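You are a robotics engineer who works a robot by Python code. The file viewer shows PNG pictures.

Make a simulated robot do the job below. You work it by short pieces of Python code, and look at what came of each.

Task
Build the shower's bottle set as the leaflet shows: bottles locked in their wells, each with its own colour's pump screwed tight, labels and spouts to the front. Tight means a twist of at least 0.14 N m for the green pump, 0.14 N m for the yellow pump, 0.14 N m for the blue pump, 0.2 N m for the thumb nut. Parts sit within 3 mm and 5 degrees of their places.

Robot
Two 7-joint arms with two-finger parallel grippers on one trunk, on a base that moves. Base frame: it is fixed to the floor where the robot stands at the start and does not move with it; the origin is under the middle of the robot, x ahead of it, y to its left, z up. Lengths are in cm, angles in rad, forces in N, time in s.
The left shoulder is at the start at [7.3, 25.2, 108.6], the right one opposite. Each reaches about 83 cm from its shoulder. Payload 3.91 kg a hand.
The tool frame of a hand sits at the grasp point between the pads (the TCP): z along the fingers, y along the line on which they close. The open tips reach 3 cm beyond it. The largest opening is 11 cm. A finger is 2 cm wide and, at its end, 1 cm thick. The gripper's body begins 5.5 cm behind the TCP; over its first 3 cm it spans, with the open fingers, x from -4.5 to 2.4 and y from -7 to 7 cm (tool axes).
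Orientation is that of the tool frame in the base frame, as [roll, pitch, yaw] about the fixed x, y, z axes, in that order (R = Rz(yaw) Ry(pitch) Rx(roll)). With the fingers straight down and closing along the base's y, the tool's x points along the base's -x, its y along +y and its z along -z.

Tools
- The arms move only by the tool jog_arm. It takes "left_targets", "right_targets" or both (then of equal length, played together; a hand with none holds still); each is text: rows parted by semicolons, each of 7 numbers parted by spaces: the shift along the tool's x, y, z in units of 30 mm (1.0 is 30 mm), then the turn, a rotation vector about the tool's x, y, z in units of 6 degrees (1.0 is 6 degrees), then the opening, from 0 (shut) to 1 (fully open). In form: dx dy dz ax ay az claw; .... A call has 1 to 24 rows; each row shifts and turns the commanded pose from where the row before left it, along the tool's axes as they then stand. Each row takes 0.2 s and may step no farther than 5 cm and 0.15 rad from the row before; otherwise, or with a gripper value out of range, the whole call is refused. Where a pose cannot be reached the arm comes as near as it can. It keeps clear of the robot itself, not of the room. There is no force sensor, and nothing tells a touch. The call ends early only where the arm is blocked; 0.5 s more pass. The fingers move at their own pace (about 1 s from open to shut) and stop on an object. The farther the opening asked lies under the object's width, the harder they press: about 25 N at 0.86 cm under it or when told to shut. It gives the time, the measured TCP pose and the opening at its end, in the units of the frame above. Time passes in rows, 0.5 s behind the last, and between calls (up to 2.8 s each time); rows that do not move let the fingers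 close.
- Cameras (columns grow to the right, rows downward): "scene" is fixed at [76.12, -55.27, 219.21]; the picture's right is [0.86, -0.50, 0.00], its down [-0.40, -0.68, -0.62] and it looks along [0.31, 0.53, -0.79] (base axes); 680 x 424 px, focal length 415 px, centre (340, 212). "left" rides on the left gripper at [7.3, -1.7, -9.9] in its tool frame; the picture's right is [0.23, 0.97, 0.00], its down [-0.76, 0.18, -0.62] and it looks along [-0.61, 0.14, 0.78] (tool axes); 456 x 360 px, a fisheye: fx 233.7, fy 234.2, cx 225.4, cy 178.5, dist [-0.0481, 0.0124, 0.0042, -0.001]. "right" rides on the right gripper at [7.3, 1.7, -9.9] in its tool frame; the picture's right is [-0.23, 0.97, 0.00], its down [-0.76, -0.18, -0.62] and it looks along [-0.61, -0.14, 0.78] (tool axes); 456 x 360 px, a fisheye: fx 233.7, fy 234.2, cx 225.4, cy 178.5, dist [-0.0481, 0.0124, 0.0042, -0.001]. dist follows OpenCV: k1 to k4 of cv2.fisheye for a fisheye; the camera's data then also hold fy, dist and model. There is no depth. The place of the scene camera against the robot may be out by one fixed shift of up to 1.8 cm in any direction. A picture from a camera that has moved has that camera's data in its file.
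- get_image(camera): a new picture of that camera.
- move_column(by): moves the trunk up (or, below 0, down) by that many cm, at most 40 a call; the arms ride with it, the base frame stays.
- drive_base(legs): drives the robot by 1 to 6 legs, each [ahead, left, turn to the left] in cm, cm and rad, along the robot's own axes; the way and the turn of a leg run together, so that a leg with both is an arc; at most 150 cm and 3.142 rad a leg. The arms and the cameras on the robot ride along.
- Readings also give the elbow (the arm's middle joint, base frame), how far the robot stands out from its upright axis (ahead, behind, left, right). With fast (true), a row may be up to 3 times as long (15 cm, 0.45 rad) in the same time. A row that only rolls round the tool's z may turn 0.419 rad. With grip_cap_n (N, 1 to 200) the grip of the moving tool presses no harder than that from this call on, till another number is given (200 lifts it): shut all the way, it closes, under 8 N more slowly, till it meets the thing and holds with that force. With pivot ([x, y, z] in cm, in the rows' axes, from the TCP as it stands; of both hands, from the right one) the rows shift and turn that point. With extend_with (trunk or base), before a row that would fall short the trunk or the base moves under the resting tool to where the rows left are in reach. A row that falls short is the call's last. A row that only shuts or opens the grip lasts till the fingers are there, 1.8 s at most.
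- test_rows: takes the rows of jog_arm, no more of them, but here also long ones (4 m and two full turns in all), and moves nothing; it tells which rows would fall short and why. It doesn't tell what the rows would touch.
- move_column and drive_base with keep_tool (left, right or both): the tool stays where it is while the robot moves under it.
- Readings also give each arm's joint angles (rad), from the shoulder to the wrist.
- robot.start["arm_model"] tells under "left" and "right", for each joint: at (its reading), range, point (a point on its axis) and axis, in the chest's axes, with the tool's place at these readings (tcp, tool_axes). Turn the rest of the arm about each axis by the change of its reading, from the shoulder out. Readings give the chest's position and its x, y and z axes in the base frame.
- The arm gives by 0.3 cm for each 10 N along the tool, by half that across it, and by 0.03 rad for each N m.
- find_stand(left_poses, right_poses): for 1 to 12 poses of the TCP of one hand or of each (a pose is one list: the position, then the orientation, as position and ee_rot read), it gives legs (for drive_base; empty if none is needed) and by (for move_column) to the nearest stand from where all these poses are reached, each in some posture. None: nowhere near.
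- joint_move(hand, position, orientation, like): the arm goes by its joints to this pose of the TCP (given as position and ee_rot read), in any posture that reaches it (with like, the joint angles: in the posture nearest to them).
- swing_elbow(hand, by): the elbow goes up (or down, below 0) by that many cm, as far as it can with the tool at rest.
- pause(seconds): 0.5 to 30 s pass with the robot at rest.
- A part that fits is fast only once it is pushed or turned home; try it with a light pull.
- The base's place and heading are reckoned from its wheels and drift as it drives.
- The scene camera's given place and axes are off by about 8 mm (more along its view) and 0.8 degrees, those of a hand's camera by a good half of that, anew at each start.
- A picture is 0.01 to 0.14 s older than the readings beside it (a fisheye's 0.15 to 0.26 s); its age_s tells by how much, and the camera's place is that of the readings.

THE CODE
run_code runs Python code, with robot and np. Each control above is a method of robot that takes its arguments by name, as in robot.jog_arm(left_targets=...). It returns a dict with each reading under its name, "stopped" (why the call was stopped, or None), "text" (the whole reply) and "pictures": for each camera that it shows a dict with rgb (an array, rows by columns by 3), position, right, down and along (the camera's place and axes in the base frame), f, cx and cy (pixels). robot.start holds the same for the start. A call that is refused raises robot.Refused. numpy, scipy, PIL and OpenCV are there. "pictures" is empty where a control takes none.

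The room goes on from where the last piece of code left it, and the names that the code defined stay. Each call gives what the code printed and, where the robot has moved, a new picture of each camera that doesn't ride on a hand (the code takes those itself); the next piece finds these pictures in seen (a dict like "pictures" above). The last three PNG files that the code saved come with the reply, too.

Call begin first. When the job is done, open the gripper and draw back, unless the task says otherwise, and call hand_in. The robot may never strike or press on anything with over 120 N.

Request:
begin()

```text
The code runs in /workdir/runs/start0.
time: 0.0
left_position: [34.76, 50.63, 114.89]
left_ee_rot: [3.141, 0.0, 3.14]
left_grip_width: 10.99
left_joint angles: [0.819, 1.984, 0.15, 1.773, 2.079, -1.897, 0.258]
left_elbow: [6.43, 55.48, 122.43]
right_position: [34.32, -13.05, 108.27]
right_ee_rot: [3.142, -0.001, 3.141]
right_grip_width: 11.02
right_joint angles: [2.203, 0.545, -1.004, 2.183, -1.115, 2.011, -1.374]
right_elbow: [36.76, -40.46, 113.03]
trunk travel left (down, up): [-35.0, 16.4]
robot x, y, heading: [-0.08, -0.32, 0.002]
stands out: [43.7, 30.6, 62.7, 47.7]
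chest position: [5.53, 0.02, 109.61]
chest axes: [[0.8595, 0.0, -0.5112], [0.0, 1.0, 0.0], [0.5112, 0.0, 0.8595]]
at 0 s; pictures: scene
```

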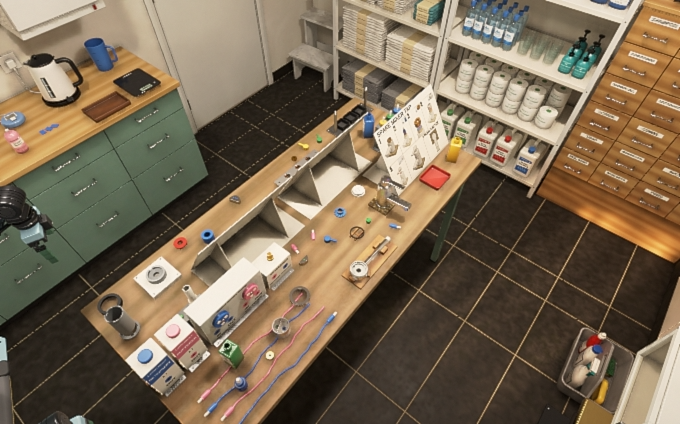

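```python
from PIL import Image
import json, os
print(robot.start.keys())
for k,v in robot.start.items():
    if k not in('pictures','text'): print(k, v)
print(os.getcwd())
def save(p,name,scale=2):
    im=Image.fromarray(p['rgb']); im=im.resize((int(im.width*scale),int(im.height*scale)),Image.LANCZOS); im.save(name)
for c in ['scene','left','right']:
    r=robot.get_image(camera=c)
    p=r['pictures'][c]
    print({k:v for k,v in p.items() if k!='rgb'})
    save(p,c+'.png',2.5 if c=='scene' else 2)
```

```text
dict_keys(['stopped', 'text', 'time', 'left_position', 'left_ee_rot', 'left_grip_width', 'left_joint angles', 'left_elbow', 'right_position', 'right_ee_rot', 'right_grip_width', 'right_joint angles', 'right_elbow', 'trunk travel left (down, up)', 'robot x, y, heading', 'stands out', 'chest position', 'chest axes', 'pictures', 'arm_model'])
stopped None
time 0.0
left_position [34.76, 50.63, 114.89]
left_ee_rot [3.141, 0.0, 3.14]
left_grip_width 10.99
left_joint angles [0.819, 1.984, 0.15, 1.773, 2.079, -1.897, 0.258]
left_elbow [6.43, 55.48, 122.43]
right_position [34.32, -13.05, 108.27]
right_ee_rot [3.142, -0.001, 3.141]
right_grip_width 11.02
right_joint angles [2.203, 0.545, -1.004, 2.183, -1.115, 2.011, -1.374]
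right_elbow [36.76, -40.46, 113.03]
trunk travel left (down, up) [-35.0, 16.4]
robot x, y, heading [-0.08, -0.32, 0.002]
stands out [43.7, 30.6, 62.7, 47.7]
chest position [5.53, 0.02, 109.61]
chest axes [[0.8595, 0.0, -0.5112], [0.0, 1.0, 0.0], [0.5112, 0.0, 0.8595]]
arm_model {'left': {'at': [0.81873, 1.98514, 0.1494, 1.77256, 2.07816, -1.897, 0.25883], 'range': [[-1.15192, 2.96706], [-0.40143, 2.56563], [-2.56563, 2.56563], [0.03491, 2.51327], [-2.86234, 2.86234], [-2.00713, 2.00713], [-3.00197, 3.00197]], 'point': [[2.0, 18.2, 0.0], [2.0, 25.2, 0.0], [-0.94, 34.34, 2.75], [-6.06, 55.48, 11.6], [-0.45, 55.76, 20.21], [12.57, 50.7, 35.74], [15.38, 50.7, 31.01]], 'axis': [[0.0, -1.0, 0.0], [0.6831, 0.0, 0.7303], [0.294, -0.9154, -0.275], [0.7628, 0.3981, -0.5096], [-0.6232, 0.2422, -0.7436], [-0.2197, -0.9668, -0.1307], [-0.5113, 0.0, 0.8594]], 'slides': [False, False, False, False, False, False, False], 'tcp': [22.29, 50.7, 19.41], 'tool_axes': [[-0.8594, -0.0004, -0.5113], [-0.0003, 1.0, -0.0002], [0.5113, 0.0, -0.8594]]}, 'right': {'at': [2.2033, 0.54402, -1.00356, 2.18341, -1.11527, 2.00992, -1.37445], 'range': [[-1.15192, 2.96706], [-0.40143, 2.56563], [-2.56563, 2.56563], [0.03491, 2.51327], [-2.86234, 2.86234], [-2.00713, 2.00713], [-3.00197, 3.00197]], 'point': [[2.0, -18.2, 0.0], [2.0, -25.2, 0.0], [8.89, -30.37, 5.05], [25.07, -40.26, 18.91], [23.2, -31.55, 24.04], [15.5, -13.0, 29.78], [18.31, -13.01, 25.06]], 'axis': [[0.0, -1.0, 0.0], [0.5911, 0.0, -0.8066], [0.6902, -0.5175, 0.5058], [-0.7228, -0.4598, 0.5159], [-0.3687, 0.888, 0.2748], [-0.8429, -0.1947, -0.5016], [0.5115, -0.0005, -0.8593]], 'slides': [False, False, False, False, False, False, False], 'tcp': [25.22, -13.01, 13.46], 'tool_axes': [[-0.8593, 0.0004, -0.5115], [0.0006, 1.0, -0.0002], [0.5115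, -0.0005, -0.8593]]}}
/workdir/runs/start0
{'position': array([ 76.12, -55.27, 219.21]), 'right': array([ 0.8639, -0.5037,  0.    ]), 'down': array([-0.3959, -0.679 , -0.6183]), 'along': array([ 0.3114,  0.5341, -0.786 ]), 'f': 415.0, 'cx': 340.0, 'cy': 212.0, 'age_s': 0.026}
{'position': array([ 27.35,  49.09, 124.75]), 'right': array([-0.2285,  0.9736, -0.0012]), 'down': array([0.7611, 0.1794, 0.6234]), 'along': array([ 0.6071,  0.1414, -0.7819]), 'f': 233.7, 'cx': 225.4, 'cy': 178.5, 'fy': 234.2, 'dist': array([-0.0481,  0.0124,  0.0042, -0.001 ]), 'model': 'fisheye', 'age_s': 0.154}
{'position': array([ 26.74, -11.44, 118.28]), 'right': array([ 0.2287,  0.9735, -0.0013]), 'down': array([ 0.7606, -0.1779,  0.6245]), 'along': array([ 0.6077, -0.1438, -0.781 ]), 'f': 233.7, 'cx': 225.4, 'cy': 178.5, 'fy': 234.2, 'dist': array([-0.0481,  0.0124,  0.0042, -0.001 ]), 'model': 'fisheye', 'age_s': 0.2}
at 0 s; pictures: scene.png, left.png, right.png
```

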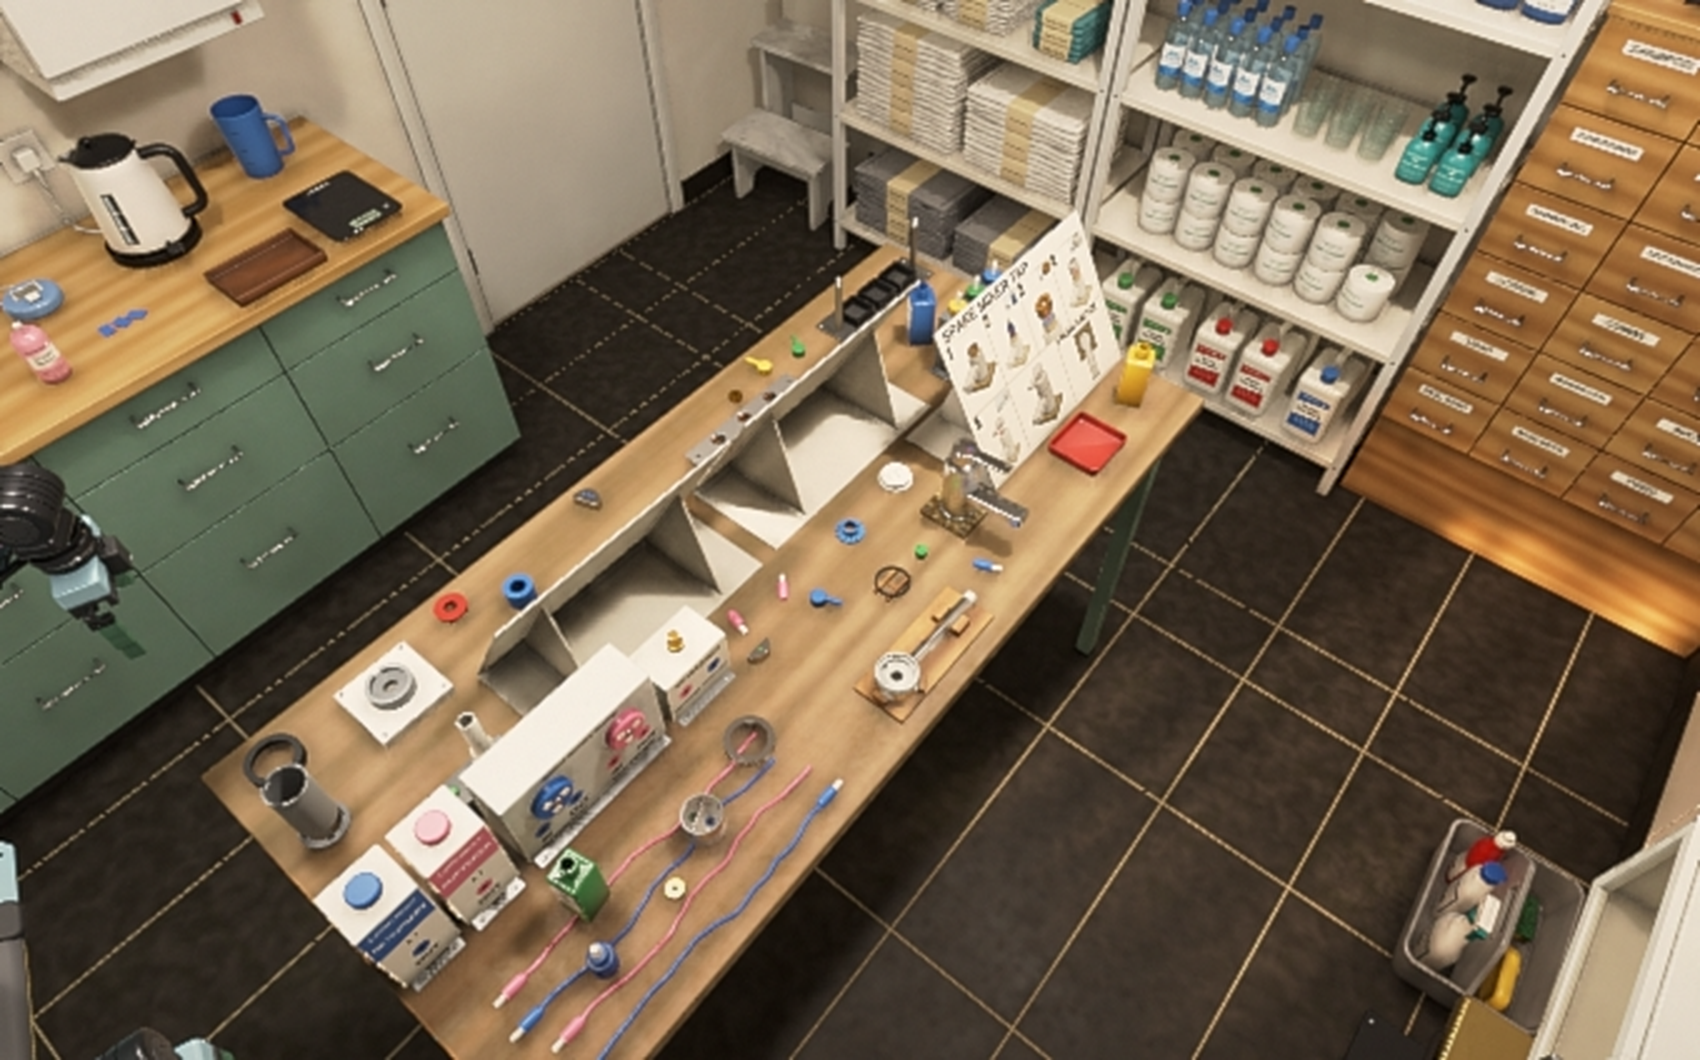

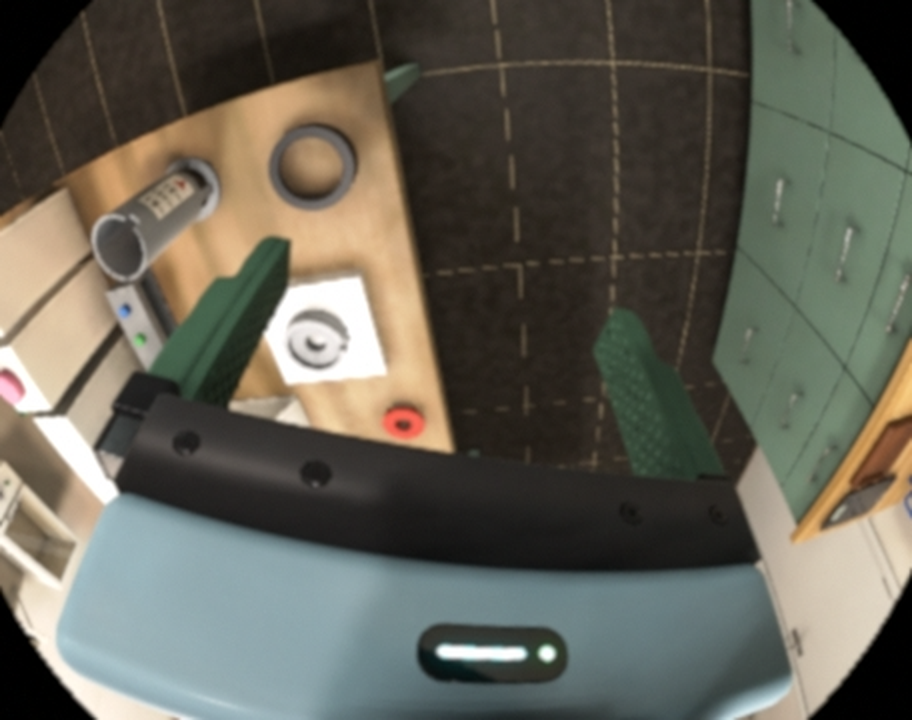

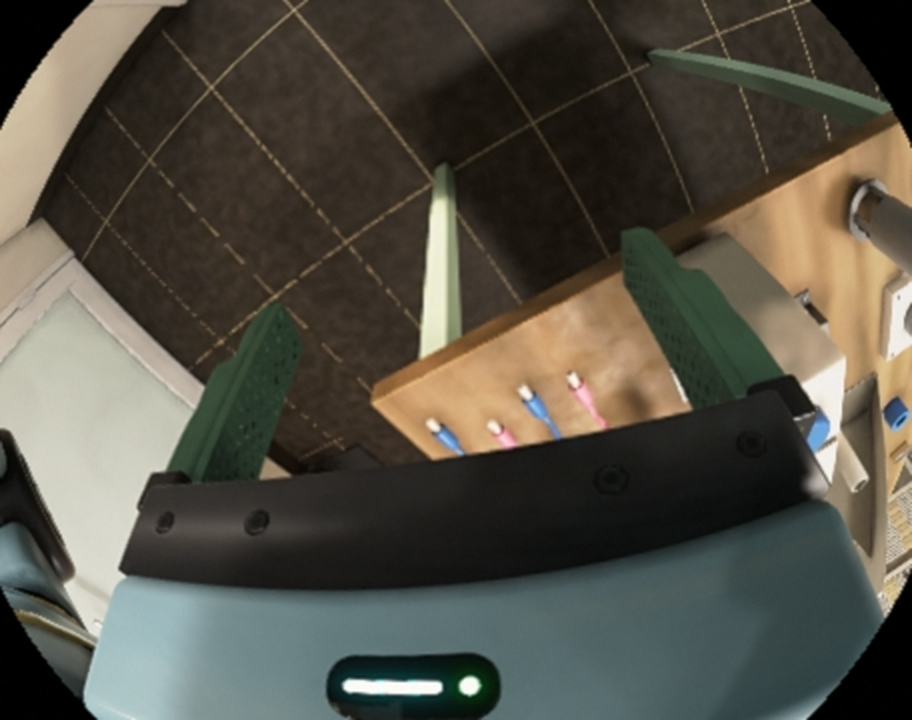

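```python
import cv2
from scipy.spatial.transform import Rotation as Rot
np.set_printoptions(precision=3,suppress=True,linewidth=150)
def ray(p,u,v):
    if p.get('model')=='fisheye':
        K=np.array([[p['f'],0,p['cx']],[0,p['fy'],p['cy']],[0,0,1.]])
        xd=(u-p['cx'])/p['f']; yd=(v-p['cy'])/p['fy']; td=np.hypot(xd,yd); k=p['dist']
        t=td
        for _ in range(20):
            f=t*(1+k[0]*t**2+k[1]*t**4+k[2]*t**6+k[3]*t**8)-td
            df=1+3*k[0]*t**2+5*k[1]*t**4+7*k[2]*t**6+9*k[3]*t**8
            t-=f/df
        s=np.sin(t)/td if td>1e-9 else 1
        d=np.array([xd*s,yd*s,np.cos(t)])
    else:
        d=np.array([(u-p['cx'])/p['f'],(v-p['cy'])/p['f'],1.]); d/=np.linalg.norm(d)
    return np.array(p['position'],float), d[0]*p['right']+d[1]*p['down']+d[2]*p['along']
def proj(p,X):
    X=np.asarray(X,float); D=X-p['position']
    x=D@p['right'];y=D@p['down'];z=D@p['along']
    if p.get('model')=='fisheye':
        r=np.hypot(x,y); t=np.arctan2(r,z); k=p['dist']
        td=t*(1+k[0]*t**2+k[1]*t**4+k[2]*t**6+k[3]*t**8)
        s=td/np.maximum(r,1e-9)
        return np.stack([p['cx']+p['f']*x*s,p['cy']+p['fy']*y*s],-1)
    return np.stack([p['cx']+p['f']*x/z,p['cy']+p['f']*y/z],-1)
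def onz(p,u,v,z):
    o,d=ray(p,u,v); return o+d*(z-o[2])/d[2]
def tri(obs):
    A=np.zeros((3,3));b=np.zeros(3)
    for p,u,v in obs:
        o,d=ray(p,u,v); M=np.eye(3)-np.outer(d,d); A+=M;b+=M@o
    X=np.linalg.solve(A,b)
    return X,[np.round(proj(p,X)-[u,v],1) for p,u,v in obs]
def crop(p,name,u0,v0,u1,v1,s=6,grid=True):
    from PIL import ImageDraw
    im=Image.fromarray(p['rgb']).crop((u0,v0,u1,v1)).resize((int((u1-u0)*s),int((v1-v0)*s)),Image.BICUBIC)
    if grid:
        d=ImageDraw.Draw(im); st=10 if s>=5 else 20
        for u in range((u0//st+1)*st,u1,st):
            x=(u-u0+.5)*s; d.line([(x,0),(x,8)],fill=(255,255,0)); d.text((x+2,8),str(u),fill=(255,255,0))
        for v in range((v0//st+1)*st,v1,st):
            y=(v-v0+.5)*s; d.line([(0,y),(8,y)],fill=(255,255,0)); d.text((10,y-4),str(v),fill=(255,255,0))
    im.save(name)
S0=robot.get_image(camera='scene')['pictures']['scene']
L0=robot.get_image(camera='left')['pictures']['left']
R0=robot.get_image(camera='right')['pictures']['right']
print(tri([(S0,81.5,310.5),(L0,190,30)]))
print(tri([(S0,180,242.5),(L0,202,211.5)]))
crop(S0,'a.png',260,70,490,220,6)
crop(S0,'b.png',60,200,400,424,4)
```

```text
(array([29.712, 43.683, 84.684]), [array([-0.4,  0.4]), array([0.3, 0.9])])
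(array([68.015, 52.876, 86.626]), [array([-0. ,  0.1]), array([0.1, 0.1])])
at 0 s; pictures: a.png, b.png
```

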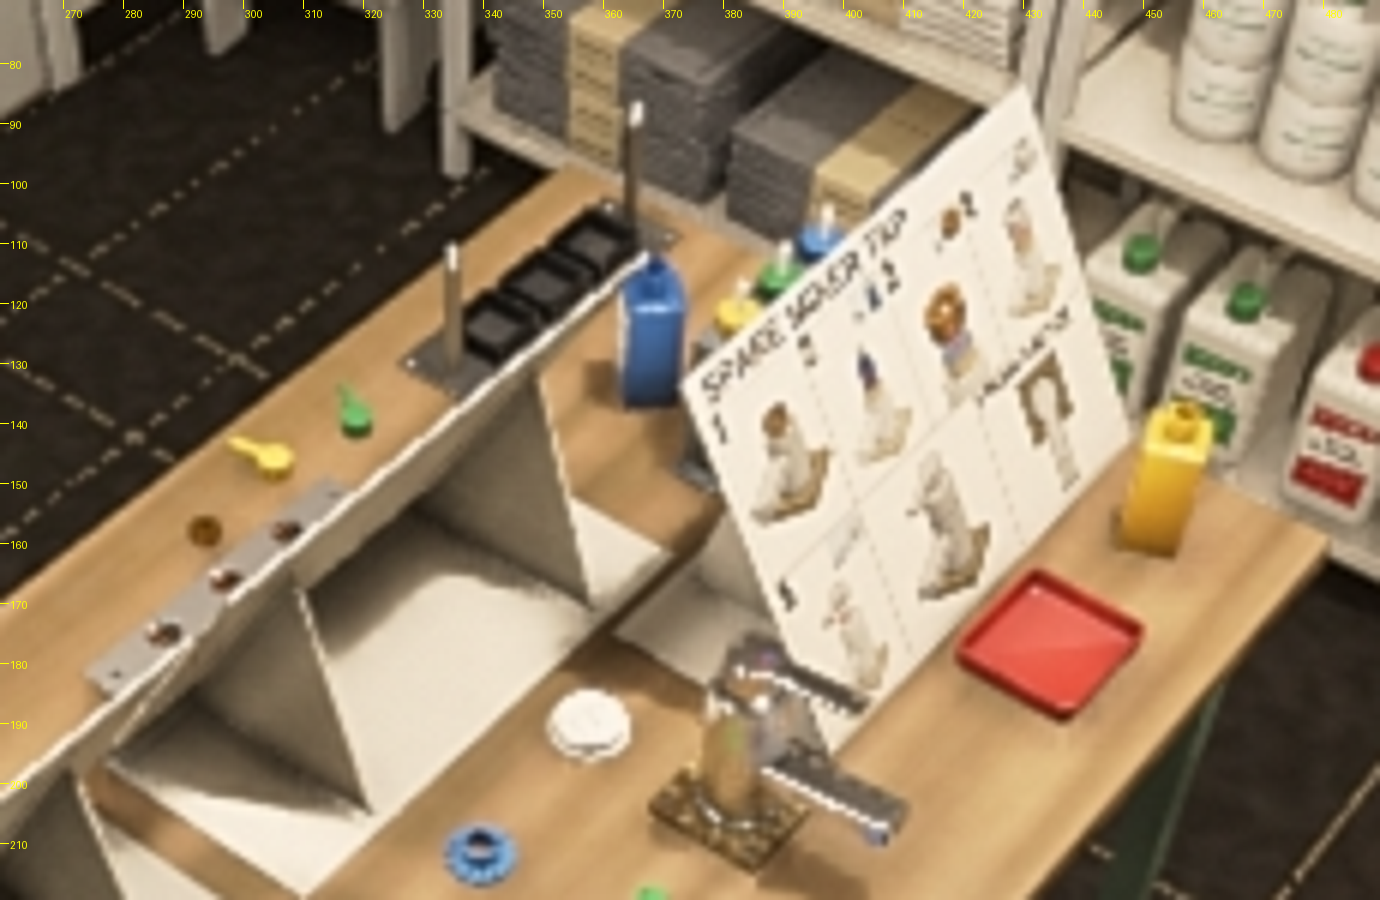

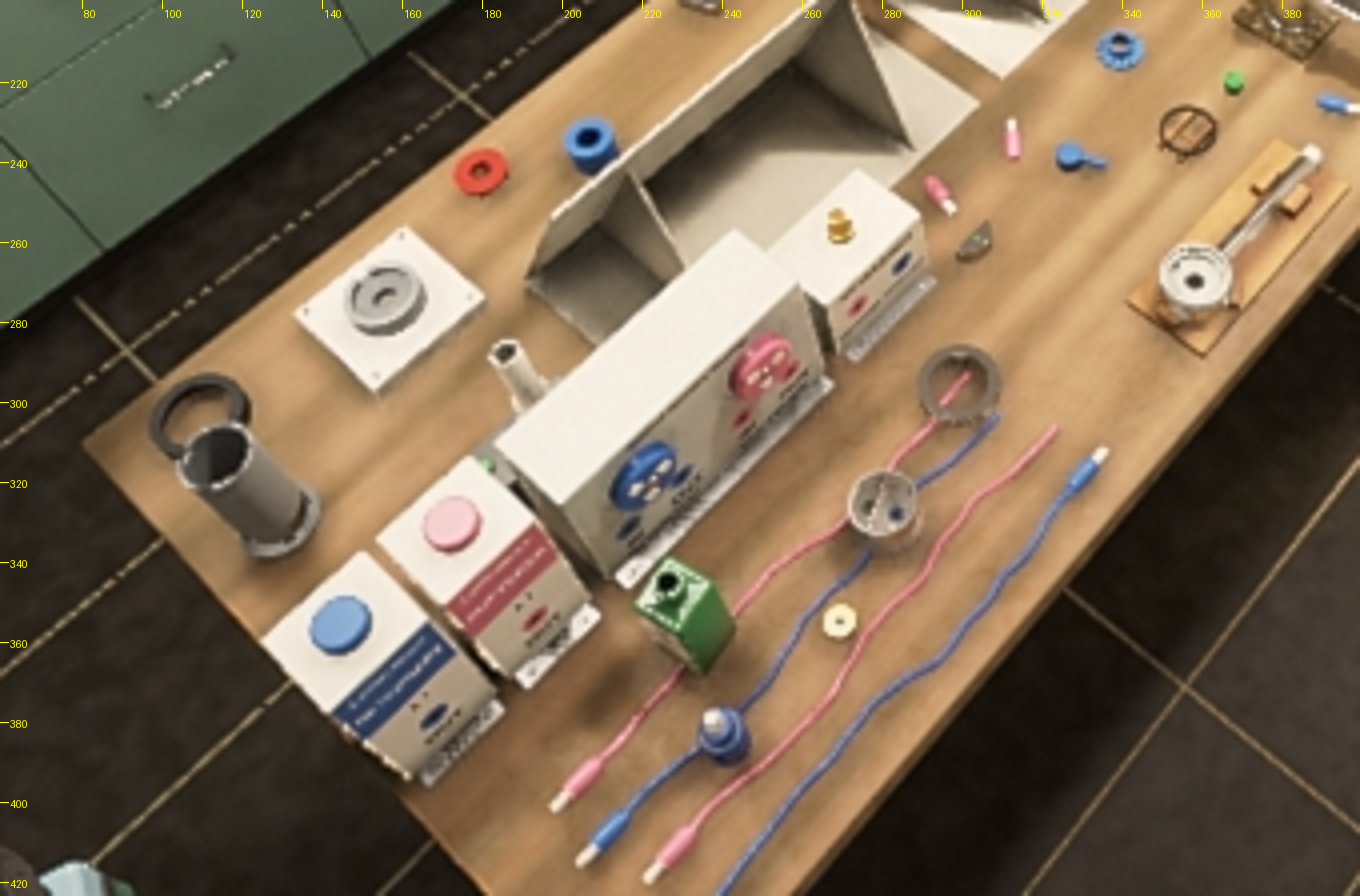

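```python
T=85
pts={'tblNL':(81.5,310.5,T),'tblFR':(481,159,T),'tblFL':(356,96,T),'tblNedge':(180,423,T),'tblRedge':(258,423,T),'tblRedge2':(430,220,T),
'well1':(342,125,T+1.5),'well2':(350,117,T+1.5),'well3':(358,109,T+1.5),'gspout':(318,139,T+1),'yspout':(304,146,T+1),'nut':(293,158,T+1),'plateA':(276,182,T),'plateB':(315,150,T),
'bluebottle':(367,135,T),'yellowbottle':(451,159,T),'greenbottle':(234,361,T),'bluespout':(326,238,T+1),'greencap':(368,219,T+1),'pumpY':(382,122,T+8),'pumpB':(395,109,T+8),
'leaf1L':(276,197,T),'halfmoon':(235,199,T),'halfmoon2':(303,260,T),
'cabFloor1':(208,175,0),'cabFloor2':(0,325,0),'cabTop1':(179,84,90),'cabTop2':(0,184,90),'stool1':(297,80,0),'stool2':(325,91,0),'shelf1':(335,98,0),'shelf2':(530,197,0),'drawers':(540,194,0),'drawers2':(680,262,0),
'door1':(197,135,0),'door2':(272,85,0),'bucket':(562,385,15),'bucket2':(585,328,20),'rightwall':(680,300,0),'legFR':(433,260,0)}
for k,(u,v,z) in pts.items(): print(k,onz(S0,u,v,z).round(1))
print(onz(R0,187,198,85), onz(R0,221,83,0),onz(R0,324,28,0),onz(L0,208,35,0))
print(robot.start['text'])
```

```text
tblNL [30.  43.5 85. ]
tblFR [200.5  30.1  85. ]
tblFL [175.8  98.9  85. ]
tblNedge [48.9 -8.5 85. ]
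tblRedge [ 68.7 -20.1  85. ]
tblRedge2 [158.7  14.   85. ]
well1 [156.7  81.   86.5]
well2 [163.2  84.2  86.5]
well3 [169.9  87.6  86.5]
gspout [142.1  78.5  86. ]
yspout [134.1  77.6  86. ]
nut [126.2  73.   86. ]
plateA [113.6  64.4  85. ]
plateB [137.7  73.6  85. ]
bluebottle [164.3  70.1  85. ]
yellowbottle [188.7  37.   85. ]
greenbottle [69.3  0.5 85. ]
bluespout [117.7  26.9  86. ]
greencap [136.8  26.5  86. ]
pumpY [170.   66.8  93. ]
pumpB [180.7  71.6  93. ]
leaf1L [109.9  56.6  85. ]
halfmoon [94.5 64.3 85. ]
halfmoon2 [105.6  23.1  85. ]
cabFloor1 [ 97.7 171.1   0. ]
cabFloor2 [-39.7 119.7   0. ]
cabTop1 [ 97.5 148.5  90. ]
cabTop2 [ 11.9 117.   90. ]
stool1 [205.5 243.1   0. ]
stool2 [219.3 216.3   0. ]
shelf1 [221.9 203.3   0. ]
shelf2 [283.2  38.9  -0. ]
drawers [291.2  37.4   0. ]
drawers2 [323.6 -45.2  -0. ]
door1 [104.6 217.    0. ]
door2 [183.  247.6   0. ]
bucket [195.2 -58.9  15. ]
bucket2 [223.8 -45.5  20. ]
rightwall [299.7 -60.7   0. ]
legFR [193.5  32.3   0. ]
[ 55.709 -26.106  85.   ] [ 57.244 -21.082   0.   ] [35.336 37.683  0.   ] [35.336 41.684  0.   ]
time: 0.0
left_position: [34.76, 50.63, 114.89]
left_ee_rot: [3.141, 0.0, 3.14]
left_grip_width: 10.99
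left_joint angles: [0.819, 1.984, 0.15, 1.773, 2.079, -1.897, 0.258]
left_elbow: [6.43, 55.48, 122.43]
right_position: [34.32, -13.05, 108.27]
right_ee_rot: [3.142, -0.001, 3.141]
right_grip_width: 11.02
right_joint angles: [2.203, 0.545, -1.004, 2.183, -1.115, 2.011, -1.374]
right_elbow: [36.76, -40.46, 113.03]
trunk travel left (down, up): [-35.0, 16.4]
robot x, y, heading: [-0.08, -0.32, 0.002]
stands out: [43.7, 30.6, 62.7, 47.7]
chest position: [5.53, 0.02, 109.61]
chest axes: [[0.8595, 0.0, -0.5112], [0.0, 1.0, 0.0], [0.5112, 0.0, 0.8595]]
at 0 s; pictures: none, as the robot has not moved
```

```python
O=np.array([30,43.5]); th=np.arctan2(98.9-43.5,175.8-30); A=np.array([np.cos(th),np.sin(th)]); B=np.array([-np.sin(th),np.cos(th)])
print(th)
def ab(X): X=np.asarray(X,float); return np.array([(X[:2]-O)@A,(X[:2]-O)@B]+list(X[2:]))
for obs in [[(S0,179,84),(L0,396.5,270.5)],[(S0,208,175),(L0,357.5,180)],[(S0,66,162),(L0,423,127)],[(S0,84,188),(L0,389,100)]]:
    X,e=tri(obs); print(X,ab(X),e)
for k,(u,v,z) in pts.items(): print(k,ab(onz(S0,u,v,z)).round(1))
help(robot)
```

```text
0.3631230366045368
[ 98.213 158.273  84.476] [104.532  83.06   84.476] [array([-0.9, -0.9]), array([-0.9, -0.4])]
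[ 96.97  164.104   7.772] [105.441  88.952   7.772] [array([-0.4, -0.9]), array([-0.7, -0.5])]
[ 33.125 131.525  70.159] [34.188 81.175 70.159] [array([ 6.4, 14. ]), array([13.2, 11.8])]
[ 34.857 103.954  74.809] [26.013 54.787 74.809] [array([-2.9, 18.4]), array([13.3, 25.2])]
tblNL [-0.  0. 85.]
tblFR [154.7 -73.1  85. ]
tblFL [156.   0.  85.]
tblNedge [ -0.8 -55.4  85. ]
tblRedge [ 13.6 -73.2  85. ]
tblRedge2 [109.9 -73.3  85. ]
well1 [131.8  -9.9  86.5]
well2 [139.   -9.2  86.5]
well3 [146.5  -8.5  86.5]
gspout [117.2  -7.1  86. ]
yspout [109.4  -5.1  86. ]
nut [100.4  -6.6  86. ]
plateA [ 85.5 -10.2  85. ]
plateB [111.4 -10.2  85. ]
bluebottle [135.  -22.8  85. ]
yellowbottle [146.  -62.4  85. ]
greenbottle [ 21.4 -54.1  85. ]
bluespout [ 76.1 -46.7  86. ]
greencap [ 93.8 -53.9  86. ]
pumpY [139.1 -28.   93. ]
pumpB [150.9 -27.3  93. ]
leaf1L [ 79.4 -16.2  85. ]
halfmoon [67.7 -3.5 85. ]
halfmoon2 [ 63.4 -46.   85. ]
cabFloor1 [108.6  95.3   0. ]
cabFloor2 [-38.1  96.    0. ]
cabTop1 [100.4  74.2  90. ]
cabTop2 [ 9.2 75.2 90. ]
stool1 [235.  124.3   0. ]
stool2 [238.3  94.3   0. ]
shelf1 [236.1  81.2   0. ]
shelf2 [235.  -94.2  -0. ]
drawers [242.  -98.5   0. ]
drawers2 [ 243.  -187.2   -0. ]
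door1 [131.3 135.7   0. ]
door2 [215.5 136.4   0. ]
bucket [ 118.  -154.4   15. ]
bucket2 [ 149.5 -152.    20. ]
rightwall [ 215.1 -193.1    0. ]
legFR [148.9 -68.5   0. ]
Help on Robot in module __main__ object:

class Robot(builtins.object)
 |  Methods defined here:
 |
 |  __getattr__(self, name)
 |
 |  __init__(self)
 |      Initialize self.  See help(type(self)) for accurate signature.
 |
 |  ----------------------------------------------------------------------
 |  Data descriptors defined here:
 |
 |  __dict__
 |      dictionary for instance variables
 |
 |  __weakref__
 |      list of weak references to the object
 |
 |  ----------------------------------------------------------------------
 |  Data and other attributes defined here:
 |
 |  Refused = <class '__main__.Refused'>
at 0 s; pictures: none, as the robot has not moved
```

```python
ST=dict(robot.start)
CLAW={'left':1.0,'right':1.0}
def upd(r):
    for k,v in r.items():
        if k not in('pictures',): ST[k]=v
    if r.get('stopped'): print('STOPPED:',r['stopped'])
    return r
def pose(h): return np.array(ST[h+'_position'],float), Rot.from_euler('xyz',ST[h+'_ee_rot']).as_matrix()
def eul(R): return [float(x) for x in Rot.from_matrix(R).as_euler('xyz')]
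def Rz(a): return Rot.from_euler('z',a).as_matrix()
def Ry(a): return Rot.from_euler('y',a).as_matrix()
def Rx(a): return Rot.from_euler('x',a).as_matrix()
RD=np.diag([-1.,1,-1])
def down(yaw,tilt=0):  # yaw: heading of -x_tool ; tilt>0: fingers lean toward that heading
    return Rz(yaw)@Ry(-tilt)@RD
def seg(p0,R0,p1,R1,claw,step=2.5,rstep=0.1,n=None):
    rv=Rot.from_matrix(R0.T@R1).as_rotvec()
    if n is None: n=int(max(1,np.ceil(np.linalg.norm(p1-p0)/step),np.ceil(np.linalg.norm(rv)/rstep)))
    rows=[];R=R0.copy()
    for i in range(n):
        d=R.T@(p1-p0)/n
        rows.append(list(d/3)+list(np.degrees(rv/n)/6)+[claw])
        R=R@Rot.from_rotvec(rv/n).as_matrix()
    return rows
def txt(rows): return '; '.join(' '.join('%.5f'%x for x in r) for r in rows)
def play(h,rows,**kw):
    r=None
    for i in range(0,len(rows),24):
        r=upd(robot.jog_arm(**{h+'_targets':txt(rows[i:i+24])},**kw))
        CLAW[h]=rows[min(i+23,len(rows)-1)][6]
        if r['stopped']: break
    return r
def test(h,wps):
    p,R=pose(h);rows=[]
    for p1,R1 in wps:
        p1=np.array(p1,float); R1=R if R1 is None else R1
        rows+=seg(p,R,p1,R1,CLAW[h],n=1); p,R=p1,R1
    return robot.test_rows(**{h+'_targets':txt(rows)})
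def go(h,p1=None,R1=None,claw=None,step=2.5,rstep=0.1,quiet=False,**kw):
    p,R=pose(h)
    p1=p if p1 is None else np.array(p1,float); R1=R if R1 is None else R1
    r=play(h,seg(p,R,p1,R1,CLAW[h] if claw is None else claw,step,rstep),**kw)
    p,R=pose(h)
    if not quiet: print(h,'at',p,'err',(p-p1).round(2),'rot err %.3f'%np.linalg.norm(Rot.from_matrix(R.T@R1).as_rotvec()),'w',ST[h+'_grip_width'])
    return r
def pic(c):
    r=robot.get_image(camera=c); return r['pictures'][c]
def show():
    for k in ['time','left_position','left_ee_rot','left_grip_width','left_joint angles','left_elbow','right_position','right_ee_rot','right_grip_width','right_joint angles','right_elbow','trunk travel left (down, up)','robot x, y, heading','stands out','chest position']: print(k,ST[k])
def view(p,target,name,fov=50,size=900,up=(0,0,1),marks=None):
    # virtual pinhole view centred on target; returns the virtual camera
    o=np.array(p['position'],float); z=np.array(target,float)-o; z/=np.linalg.norm(z)
    up=np.array(up,float); x=np.cross(z,up); x/=np.linalg.norm(x); y=np.cross(z,x)
    W,H=(size,size) if np.isscalar(size) else size
    f=W/2/np.tan(np.radians(fov/2))
    uu,vv=np.meshgrid(np.arange(W),np.arange(H))
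    D=((uu-W/2)/f)[...,None]*x+((vv-H/2)/f)[...,None]*y+z
    m=proj(p,o+D).astype(np.float32)
    im=cv2.remap(p['rgb'],m[...,0],m[...,1],cv2.INTER_CUBIC)
    V={'position':o,'right':x,'down':y,'along':z,'f':f,'cx':W/2,'cy':H/2,'rgb':im.copy()}
    if marks is not None:
        for X in marks:
            X=np.array(X,float)
            if X.ndim==1:
                u,v=proj(V,X); cv2.drawMarker(im,(int(round(u)),int(round(v))),(255,0,255),cv2.MARKER_CROSS,12,1)
            else:
                cv2.polylines(im,[np.round(proj(V,X)*16).astype(np.int32)],False,(255,0,255),1,cv2.LINE_AA,4)
    if name: Image.fromarray(im).save(name)
    return V
print(test('right',[([34.3,-13,122],None),([52,-10,118],None)])['text'])
go('right',[34.3,-13,122]); r=go('right',[52,-10,118]); print(r['text'])
R1=pic('right'); view(R1,[69.3,0.5,90],'a.png',70)
```

```text
right hand would fall short: row 1 (row 1: the arm would meet the robot's body; short by 3.2 cm and 0.0 rad; another posture of the arm reaches the last pose; with extend_with the robot looks for a place from which the rows are in reach)
right at [ 34.17 -13.19 118.84] err [-0.13 -0.19 -3.16] rot err 0.000 w 11.02
right at [ 52.13  -9.72 117.97] err [ 0.13  0.28 -0.03] rot err 0.002 w 11.02
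time: 3.6
left_position: [34.77, 50.63, 114.89]
left_ee_rot: [3.141, 0.0, 3.14]
left_grip_width: 10.99
left_joint angles: [0.819, 1.983, 0.152, 1.773, 2.077, -1.899, 0.26]
left_elbow: [6.63, 55.39, 122.8]
right_position: [52.13, -9.72, 117.97]
right_ee_rot: [3.142, -0.003, 3.141]
right_grip_width: 11.02
right_joint angles: [2.634, 0.319, -1.506, 1.264, -1.138, 1.929, -2.1]
right_elbow: [35.25, -32.72, 125.39]
right joints allow a turn about the tool's z of: [5.236, -0.873]
trunk travel left (down, up): [-35.0, 16.4]
robot x, y, heading: [-0.08, -0.32, 0.002]
stands out: [57.1, 30.6, 62.7, 39.8]
chest position: [5.52, 0.02, 109.66]
chest axes: [[0.8595, -0.0001, -0.5111], [0.0001, 1.0, 0.0], [0.5111, 0.0, 0.8595]]
at 4 s; pictures: scene, a.png
```

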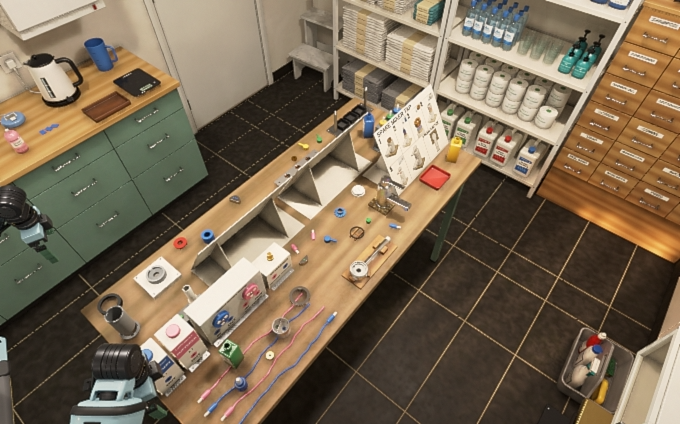

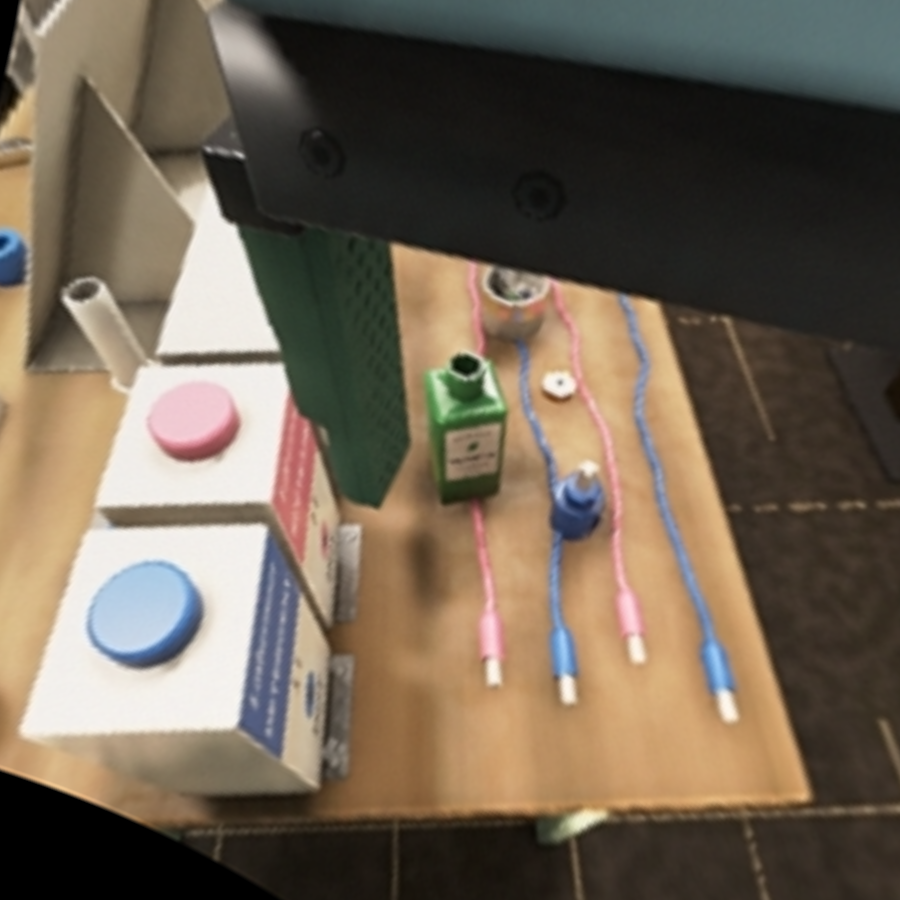

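```python
V1=view(R1,[69.3,0.5,90],'a.png',30)
print(test('right',[([60,-6,110],down(th))])['text'])
go('right',[60,-6,110],down(th))
R2=pic('right'); V2=view(R2,[69.3,0.5,90],'b.png',45)
Image.fromarray(R2['rgb']).resize((912,720),Image.BICUBIC).save('c.png')
```

```text
every row is in reach
right at [ 59.72  -5.92 110.18] err [-0.28  0.08  0.18] rot err 0.005 w 11.02
at 5 s; pictures: scene, a.png, b.png, c.png
```

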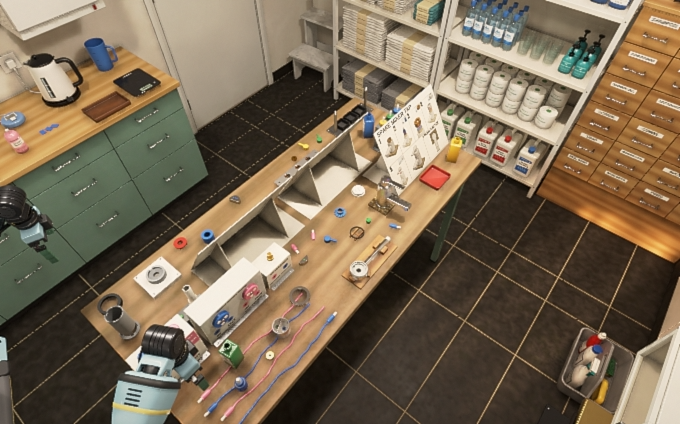

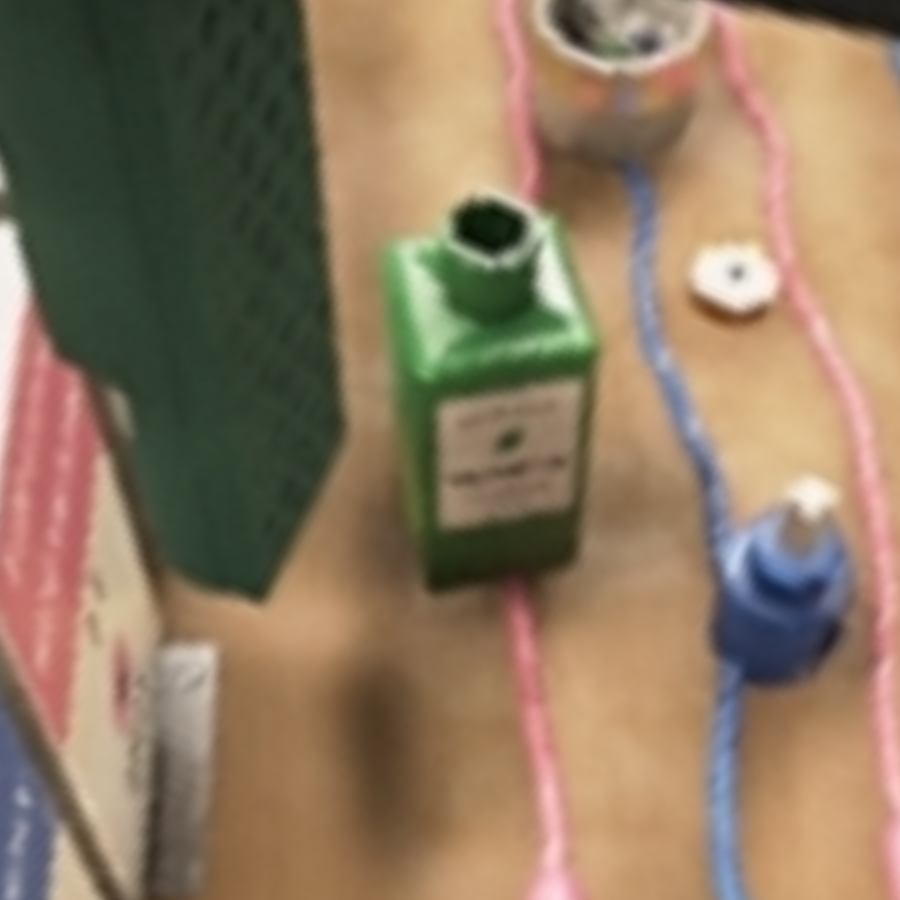

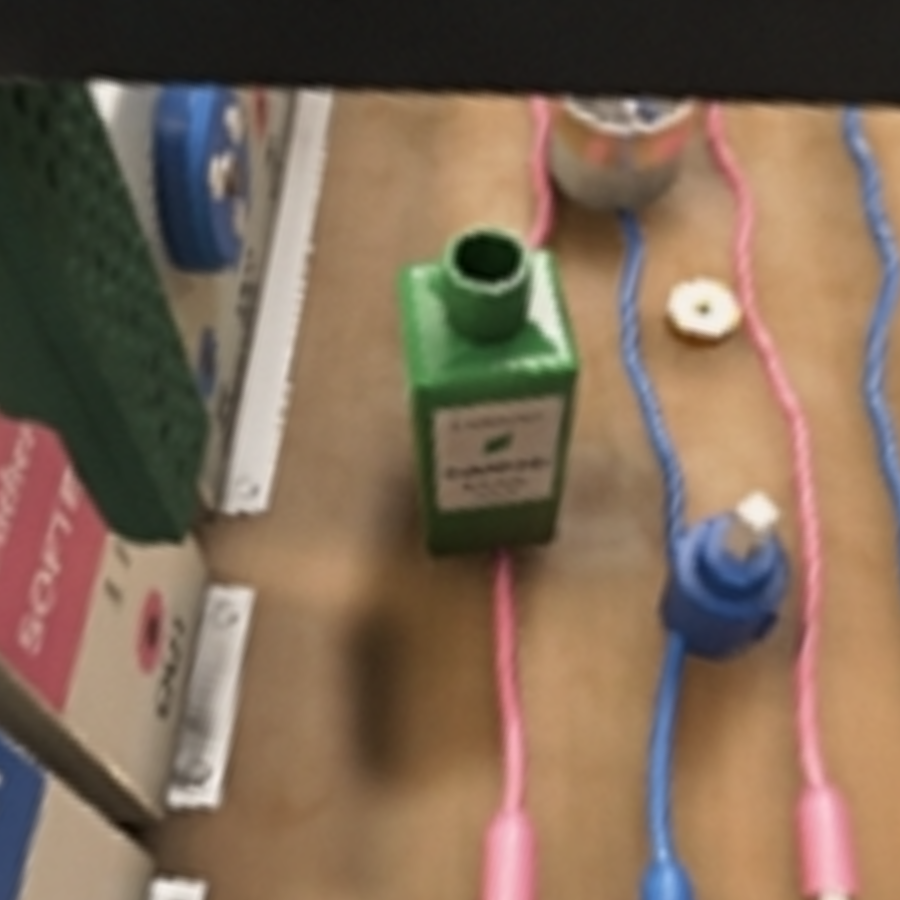

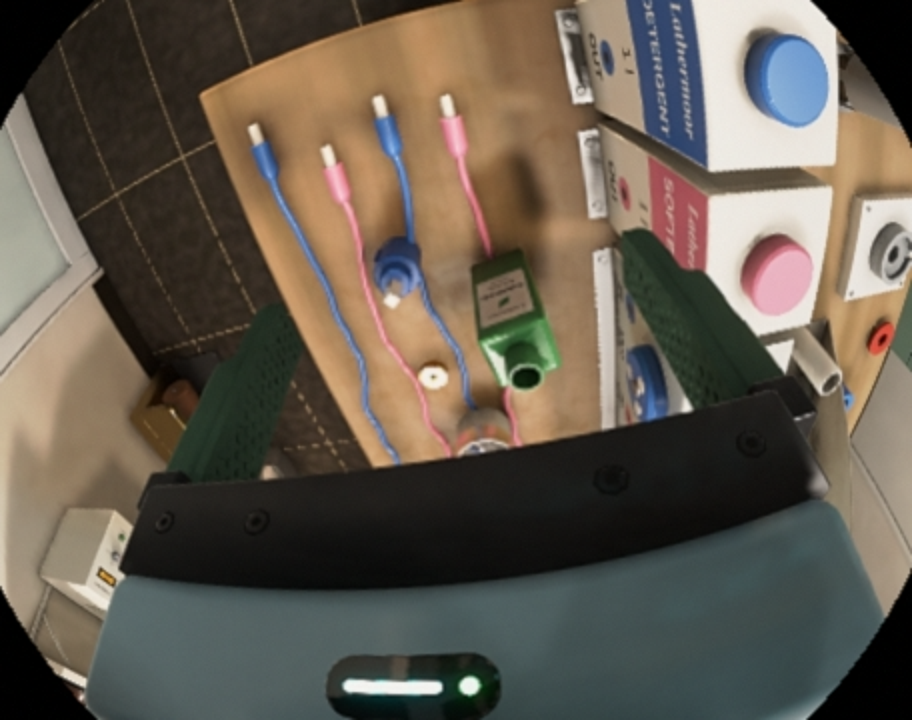

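```python
def relcam(h,p):
    t,R=pose(h); return R.T@(p['position']-t), R.T@np.stack([p['right'],p['down'],p['along']],1)
print(relcam('right',R2)); 
Lx=pic('left'); print(relcam('left',Lx))
CAMT={'right':np.array([7.3,1.7,-9.9]),'left':np.array([7.3,-1.7,-9.9])}
def lookpose(h,X,R,d,ang=25):
    s=-1 if h=='right' else 1
    dt=np.array([-np.sin(np.radians(ang)),s*0.07,np.cos(np.radians(ang))]); dt/=np.linalg.norm(dt)
    return np.array(X,float)-d*(R@dt)-R@CAMT[h]
def snap(h):
    p=pic(h); t,R=pose(h); p=dict(p); p['tcp']=t; p['R']=R; p['hand']=h; p['w']=ST[h+'_grip_width']; p['q']=ST[h+'_joint angles']
    p['nom']={k:np.array(p[k]) for k in('position','right','down','along')}
    return p
print(tri([(R2,395,38.5),(S0,145,356)]))
Xc=[63,-6,86]
wps=[]
for yaw,tilt,d in [(0.3,0,38),(0.6,-0.2,38),(-0.3,0.1,40),(-0.9,0,40),(-1.5,0,40),(-2.1,-0.15,39),(-2.7,-0.3,39),(-1.5,-0.3,38),(-0.6,-0.35,37)]:
    R=down(yaw,tilt); p=lookpose('right',Xc,R,d); wps.append((p,R)); print(p)
print(test('right',wps)['text'])
```

```text
(array([ 7.381,  1.455, -9.872]), array([[-0.227, -0.762, -0.606],
       [ 0.974, -0.178, -0.14 ],
       [-0.001, -0.622,  0.783]]))
(array([ 7.408, -1.556, -9.851]), array([[ 0.23 , -0.761, -0.607],
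       [ 0.973,  0.181,  0.142],
       [ 0.002, -0.623,  0.782]]))
(array([ 48.839,   7.756, 101.479]), [array([-0.5, -0.3]), array([-0. , -0.2])])
[ 54.387  -7.666 110.456]
[ 59.418  -7.295 111.701]
[ 51.727  -1.369 111.178]
[ 57.912   2.171 112.264]
[ 63.414   3.617 112.264]
[ 66.534  -1.985 112.441]
[ 64.558  -6.396 112.929]
[ 63.873  -4.832 111.94 ]
[ 63.73   -5.429 110.969]
right hand would fall short: row 5, 6, 7, 9 (row 5: the arm would meet the robot's body; short by 4.6 cm and 0.489 rad; no clear posture reaches the last pose from here; it does with the base 10.0 cm ahead and 0.0 to the left; it does with the tool turned by [0.401, -0.279, -0.175] rad about the base axes; with extend_with the robot looks for a place from which the rows are in reach)
at 5 s; pictures: scene
```

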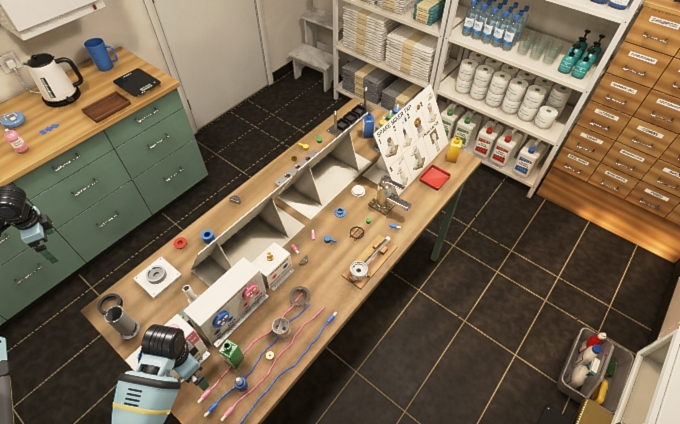

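```python
r=upd(robot.move_column(by=16)); print(r['text'])
print(test('right',wps)['text'])
```

```text
time: 7.4
left_position: [34.91, 50.75, 130.8]
left_ee_rot: [-3.141, -0.002, 3.139]
left_grip_width: 10.99
left_joint angles: [0.079, 2.101, 0.297, 1.599, 2.119, -1.745, 0.175]
left_elbow: [4.76, 53.71, 143.03]
right_position: [58.36, -5.92, 129.81]
right_ee_rot: [-3.119, 0.067, -2.782]
right_grip_width: 11.02
right_joint angles: [2.089, -0.093, -1.484, 0.443, -1.492, 1.866, -2.943]
right_elbow: [31.31, -19.23, 137.82]
trunk travel left (down, up): [-51.0, 0.4]
robot x, y, heading: [-0.06, -0.32, 0.002]
stands out: [62.9, 28.0, 60.6, 31.2]
chest position: [-0.96, -0.0, 125.83]
chest axes: [[0.9893, -0.0002, -0.1461], [0.0002, 1.0, 0.0], [0.1461, 0.0, 0.9893]]
the right hand was carried 1.1 cm aside
right hand would fall short: row 2, 3, 5, 6, 7, 8, 9 (row 2: joint 7 at its end (1 is at the shoulder); short by 1.6 cm and 0.105 rad; no clear posture reaches the last pose from here; it does with the base 10.0 cm ahead and 0.0 to the left and the trunk moved by -15.0; with extend_with the robot looks for a place from which the rows are in reach)
at 7 s; pictures: scene
```

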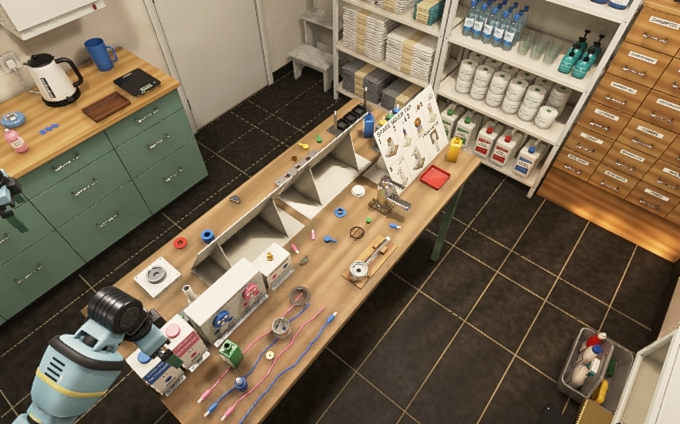

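```python
AM=robot.start['arm_model']
from scipy.optimize import least_squares
def chest(): return np.array(ST['chest position'],float), np.array(ST['chest axes'],float).T
def fk(h,q,ch=None,full=False):
    m=AM[h]; R=np.eye(3); t=np.zeros(3); P=[];AX=[]
    for i in range(7):
        a=np.array(m['axis'][i]); a=a/np.linalg.norm(a); pt=np.array(m['point'][i])
        P.append(R@pt+t); AX.append(R@a)
        Ri=Rot.from_rotvec(a*(q[i]-m['at'][i])).as_matrix()
        t=R@(pt-Ri@pt)+t; R=R@Ri
    c,C=chest() if ch is None else ch
    p=c+C@(R@np.array(m['tcp'])+t); Rt=C@R@np.array(m['tool_axes']).T
    if full: return p,Rt,c+np.array(P)@C.T,np.array(AX)@C.T
    return p,Rt
for h in('left','right'):
    p,R=fk(h,ST[h+'_joint angles']); p0,R0_=pose(h); print(p-p0,Rot.from_matrix(R0_.T@R).as_rotvec())
def ik(h,p,R,q0,ch=None,it=60,center=0.0):
    rg=np.array(AM[h]['range']); q=np.clip(np.array(q0,float),rg[:,0],rg[:,1])
    for k in range(it):
        pp,RR,P,AX=fk(h,q,ch,True)
        e=np.r_[(p-pp)/30,Rot.from_matrix(R@RR.T).as_rotvec()]
        if np.linalg.norm(e)<1e-4 and (center==0 or k>25): break
        J=np.r_[np.cross(AX,pp-P).T/30,AX.T]
        Jp=J.T@np.linalg.inv(J@J.T+1e-3*np.eye(6))
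        dq=Jp@e
        if center and k<25:
            g=np.zeros(7); 
            g=1/np.maximum(q-rg[:,0],.05)**2-1/np.maximum(rg[:,1]-q,.05)**2
            g=np.clip(g*center,-.2,.2); dq+=(np.eye(7)-Jp@J)@g
        n=np.abs(dq).max()
        if n>0.4: dq*=0.4/n
        q=np.clip(q+dq,rg[:,0],rg[:,1])
    pp,RR=fk(h,q,ch); e=np.r_[(p-pp)/30,Rot.from_matrix(R@RR.T).as_rotvec()]
    return q,np.linalg.norm(e),np.minimum(q-rg[:,0],rg[:,1]-q).min()
def postures(h,p,R,ch=None,n=25,seed=0):
    rg=np.array(AM[h]['range']); rs=np.random.RandomState(seed); out=[]
    for i in range(n):
        q,e,m=ik(h,np.array(p,float),R,rg[:,0]+rs.rand(7)*(rg[:,1]-rg[:,0]),ch,center=0.05)
        if e<2e-3 and not any(np.abs(q-o[0]).max()<0.3 for o in out): out.append((q,m,fk(h,q,ch,True)[2][3]))
    out.sort(key=lambda o:-o[1]); return out
for o in postures('right',[50,-10,105],down(0)): print(o)
for o in postures('right',[45,-25,95],down(0)): print(o)
```

```text
[ 0.129 -0.086 -0.067] [ 0.004 -0.001 -0.001]
[ 0.23  -0.165 -0.064] [ 0.003  0.001 -0.003]
(array([ 1.802,  0.397, -1.742,  1.481, -1.48 ,  1.44 , -2.07 ]), np.float64(0.5668328574219785), array([ 32.778, -35.344, 127.73 ]))
(array([ 1.614,  0.403, -1.465,  1.482,  1.47 , -1.627,  1.071]), np.float64(0.38003917727521985), array([ 32.66 , -35.516, 122.574]))
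(array([ 1.359,  0.329, -1.079,  1.482,  1.181, -1.887,  1.005]), np.float64(0.11976202796959634), array([ 31.802, -33.468, 115.518]))
(array([ 1.471,  0.831, -1.584,  1.759, -1.773,  1.411, -2.197]), np.float64(0.5960352218842875), array([ 24.897, -47.774, 119.481]))
(array([ 1.371,  0.828, -1.449,  1.759,  1.316, -1.482,  0.928]), np.float64(0.5254434264353374), array([ 24.363, -47.709, 117.487]))
(array([ 1.025,  0.734, -0.966,  1.759,  1.097, -1.745,  0.828]), np.float64(0.2621136865377258), array([ 22.395, -45.664, 110.022]))
(array([-1.071,  2.534,  0.689,  1.759,  1.79 , -0.875,  0.939]), np.float64(0.03206830900078428), array([ 28.465, -42.649, 133.196]))
(array([ 0.775,  0.518, -0.548,  1.759,  0.794, -2.004,  0.633]), np.float64(0.0033804475463097283), array([ 20.533, -40.313, 103.015]))
at 7 s; pictures: none, as the robot has not moved
```

```python
go('right',[45,-15,118],down(0))
print(test('left',[([34,45,122],down(-2.1))])['text'])
go('left',[34,45,122],down(-2.1))
Lb=snap('left'); Vb=view(Lb,[5,5,25],'a.png',80)
show()
```

```text
right at [ 45.05 -15.42 118.11] err [ 0.05 -0.42  0.11] rot err 0.007 w 11.02
every row is in reach
left at [ 34.25  44.98 122.14] err [ 0.25 -0.02  0.14] rot err 0.007 w 10.99
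time 14.4
left_position [34.25, 44.98, 122.14]
left_ee_rot [-3.138, -0.004, 1.046]
left_grip_width 10.99
left_joint angles [-0.093, 1.888, 0.487, 1.913, 1.941, -1.689, -1.618]
left_elbow [5.96, 56.48, 136.26]
right_position [44.98, -15.36, 118.25]
right_ee_rot [-3.14, -0.001, -3.135]
right_grip_width 11.02
right_joint angles [1.908, 0.59, -1.494, 1.689, -1.382, 1.738, -2.028]
right_elbow [29.42, -41.39, 131.57]
trunk travel left (down, up) [-51.0, 0.4]
robot x, y, heading [-0.08, -0.32, 0.002]
stands out [50.1, 28.0, 63.9, 48.0]
chest position [-1.2, 0.1, 125.93]
at 14 s; pictures: scene, a.png
```

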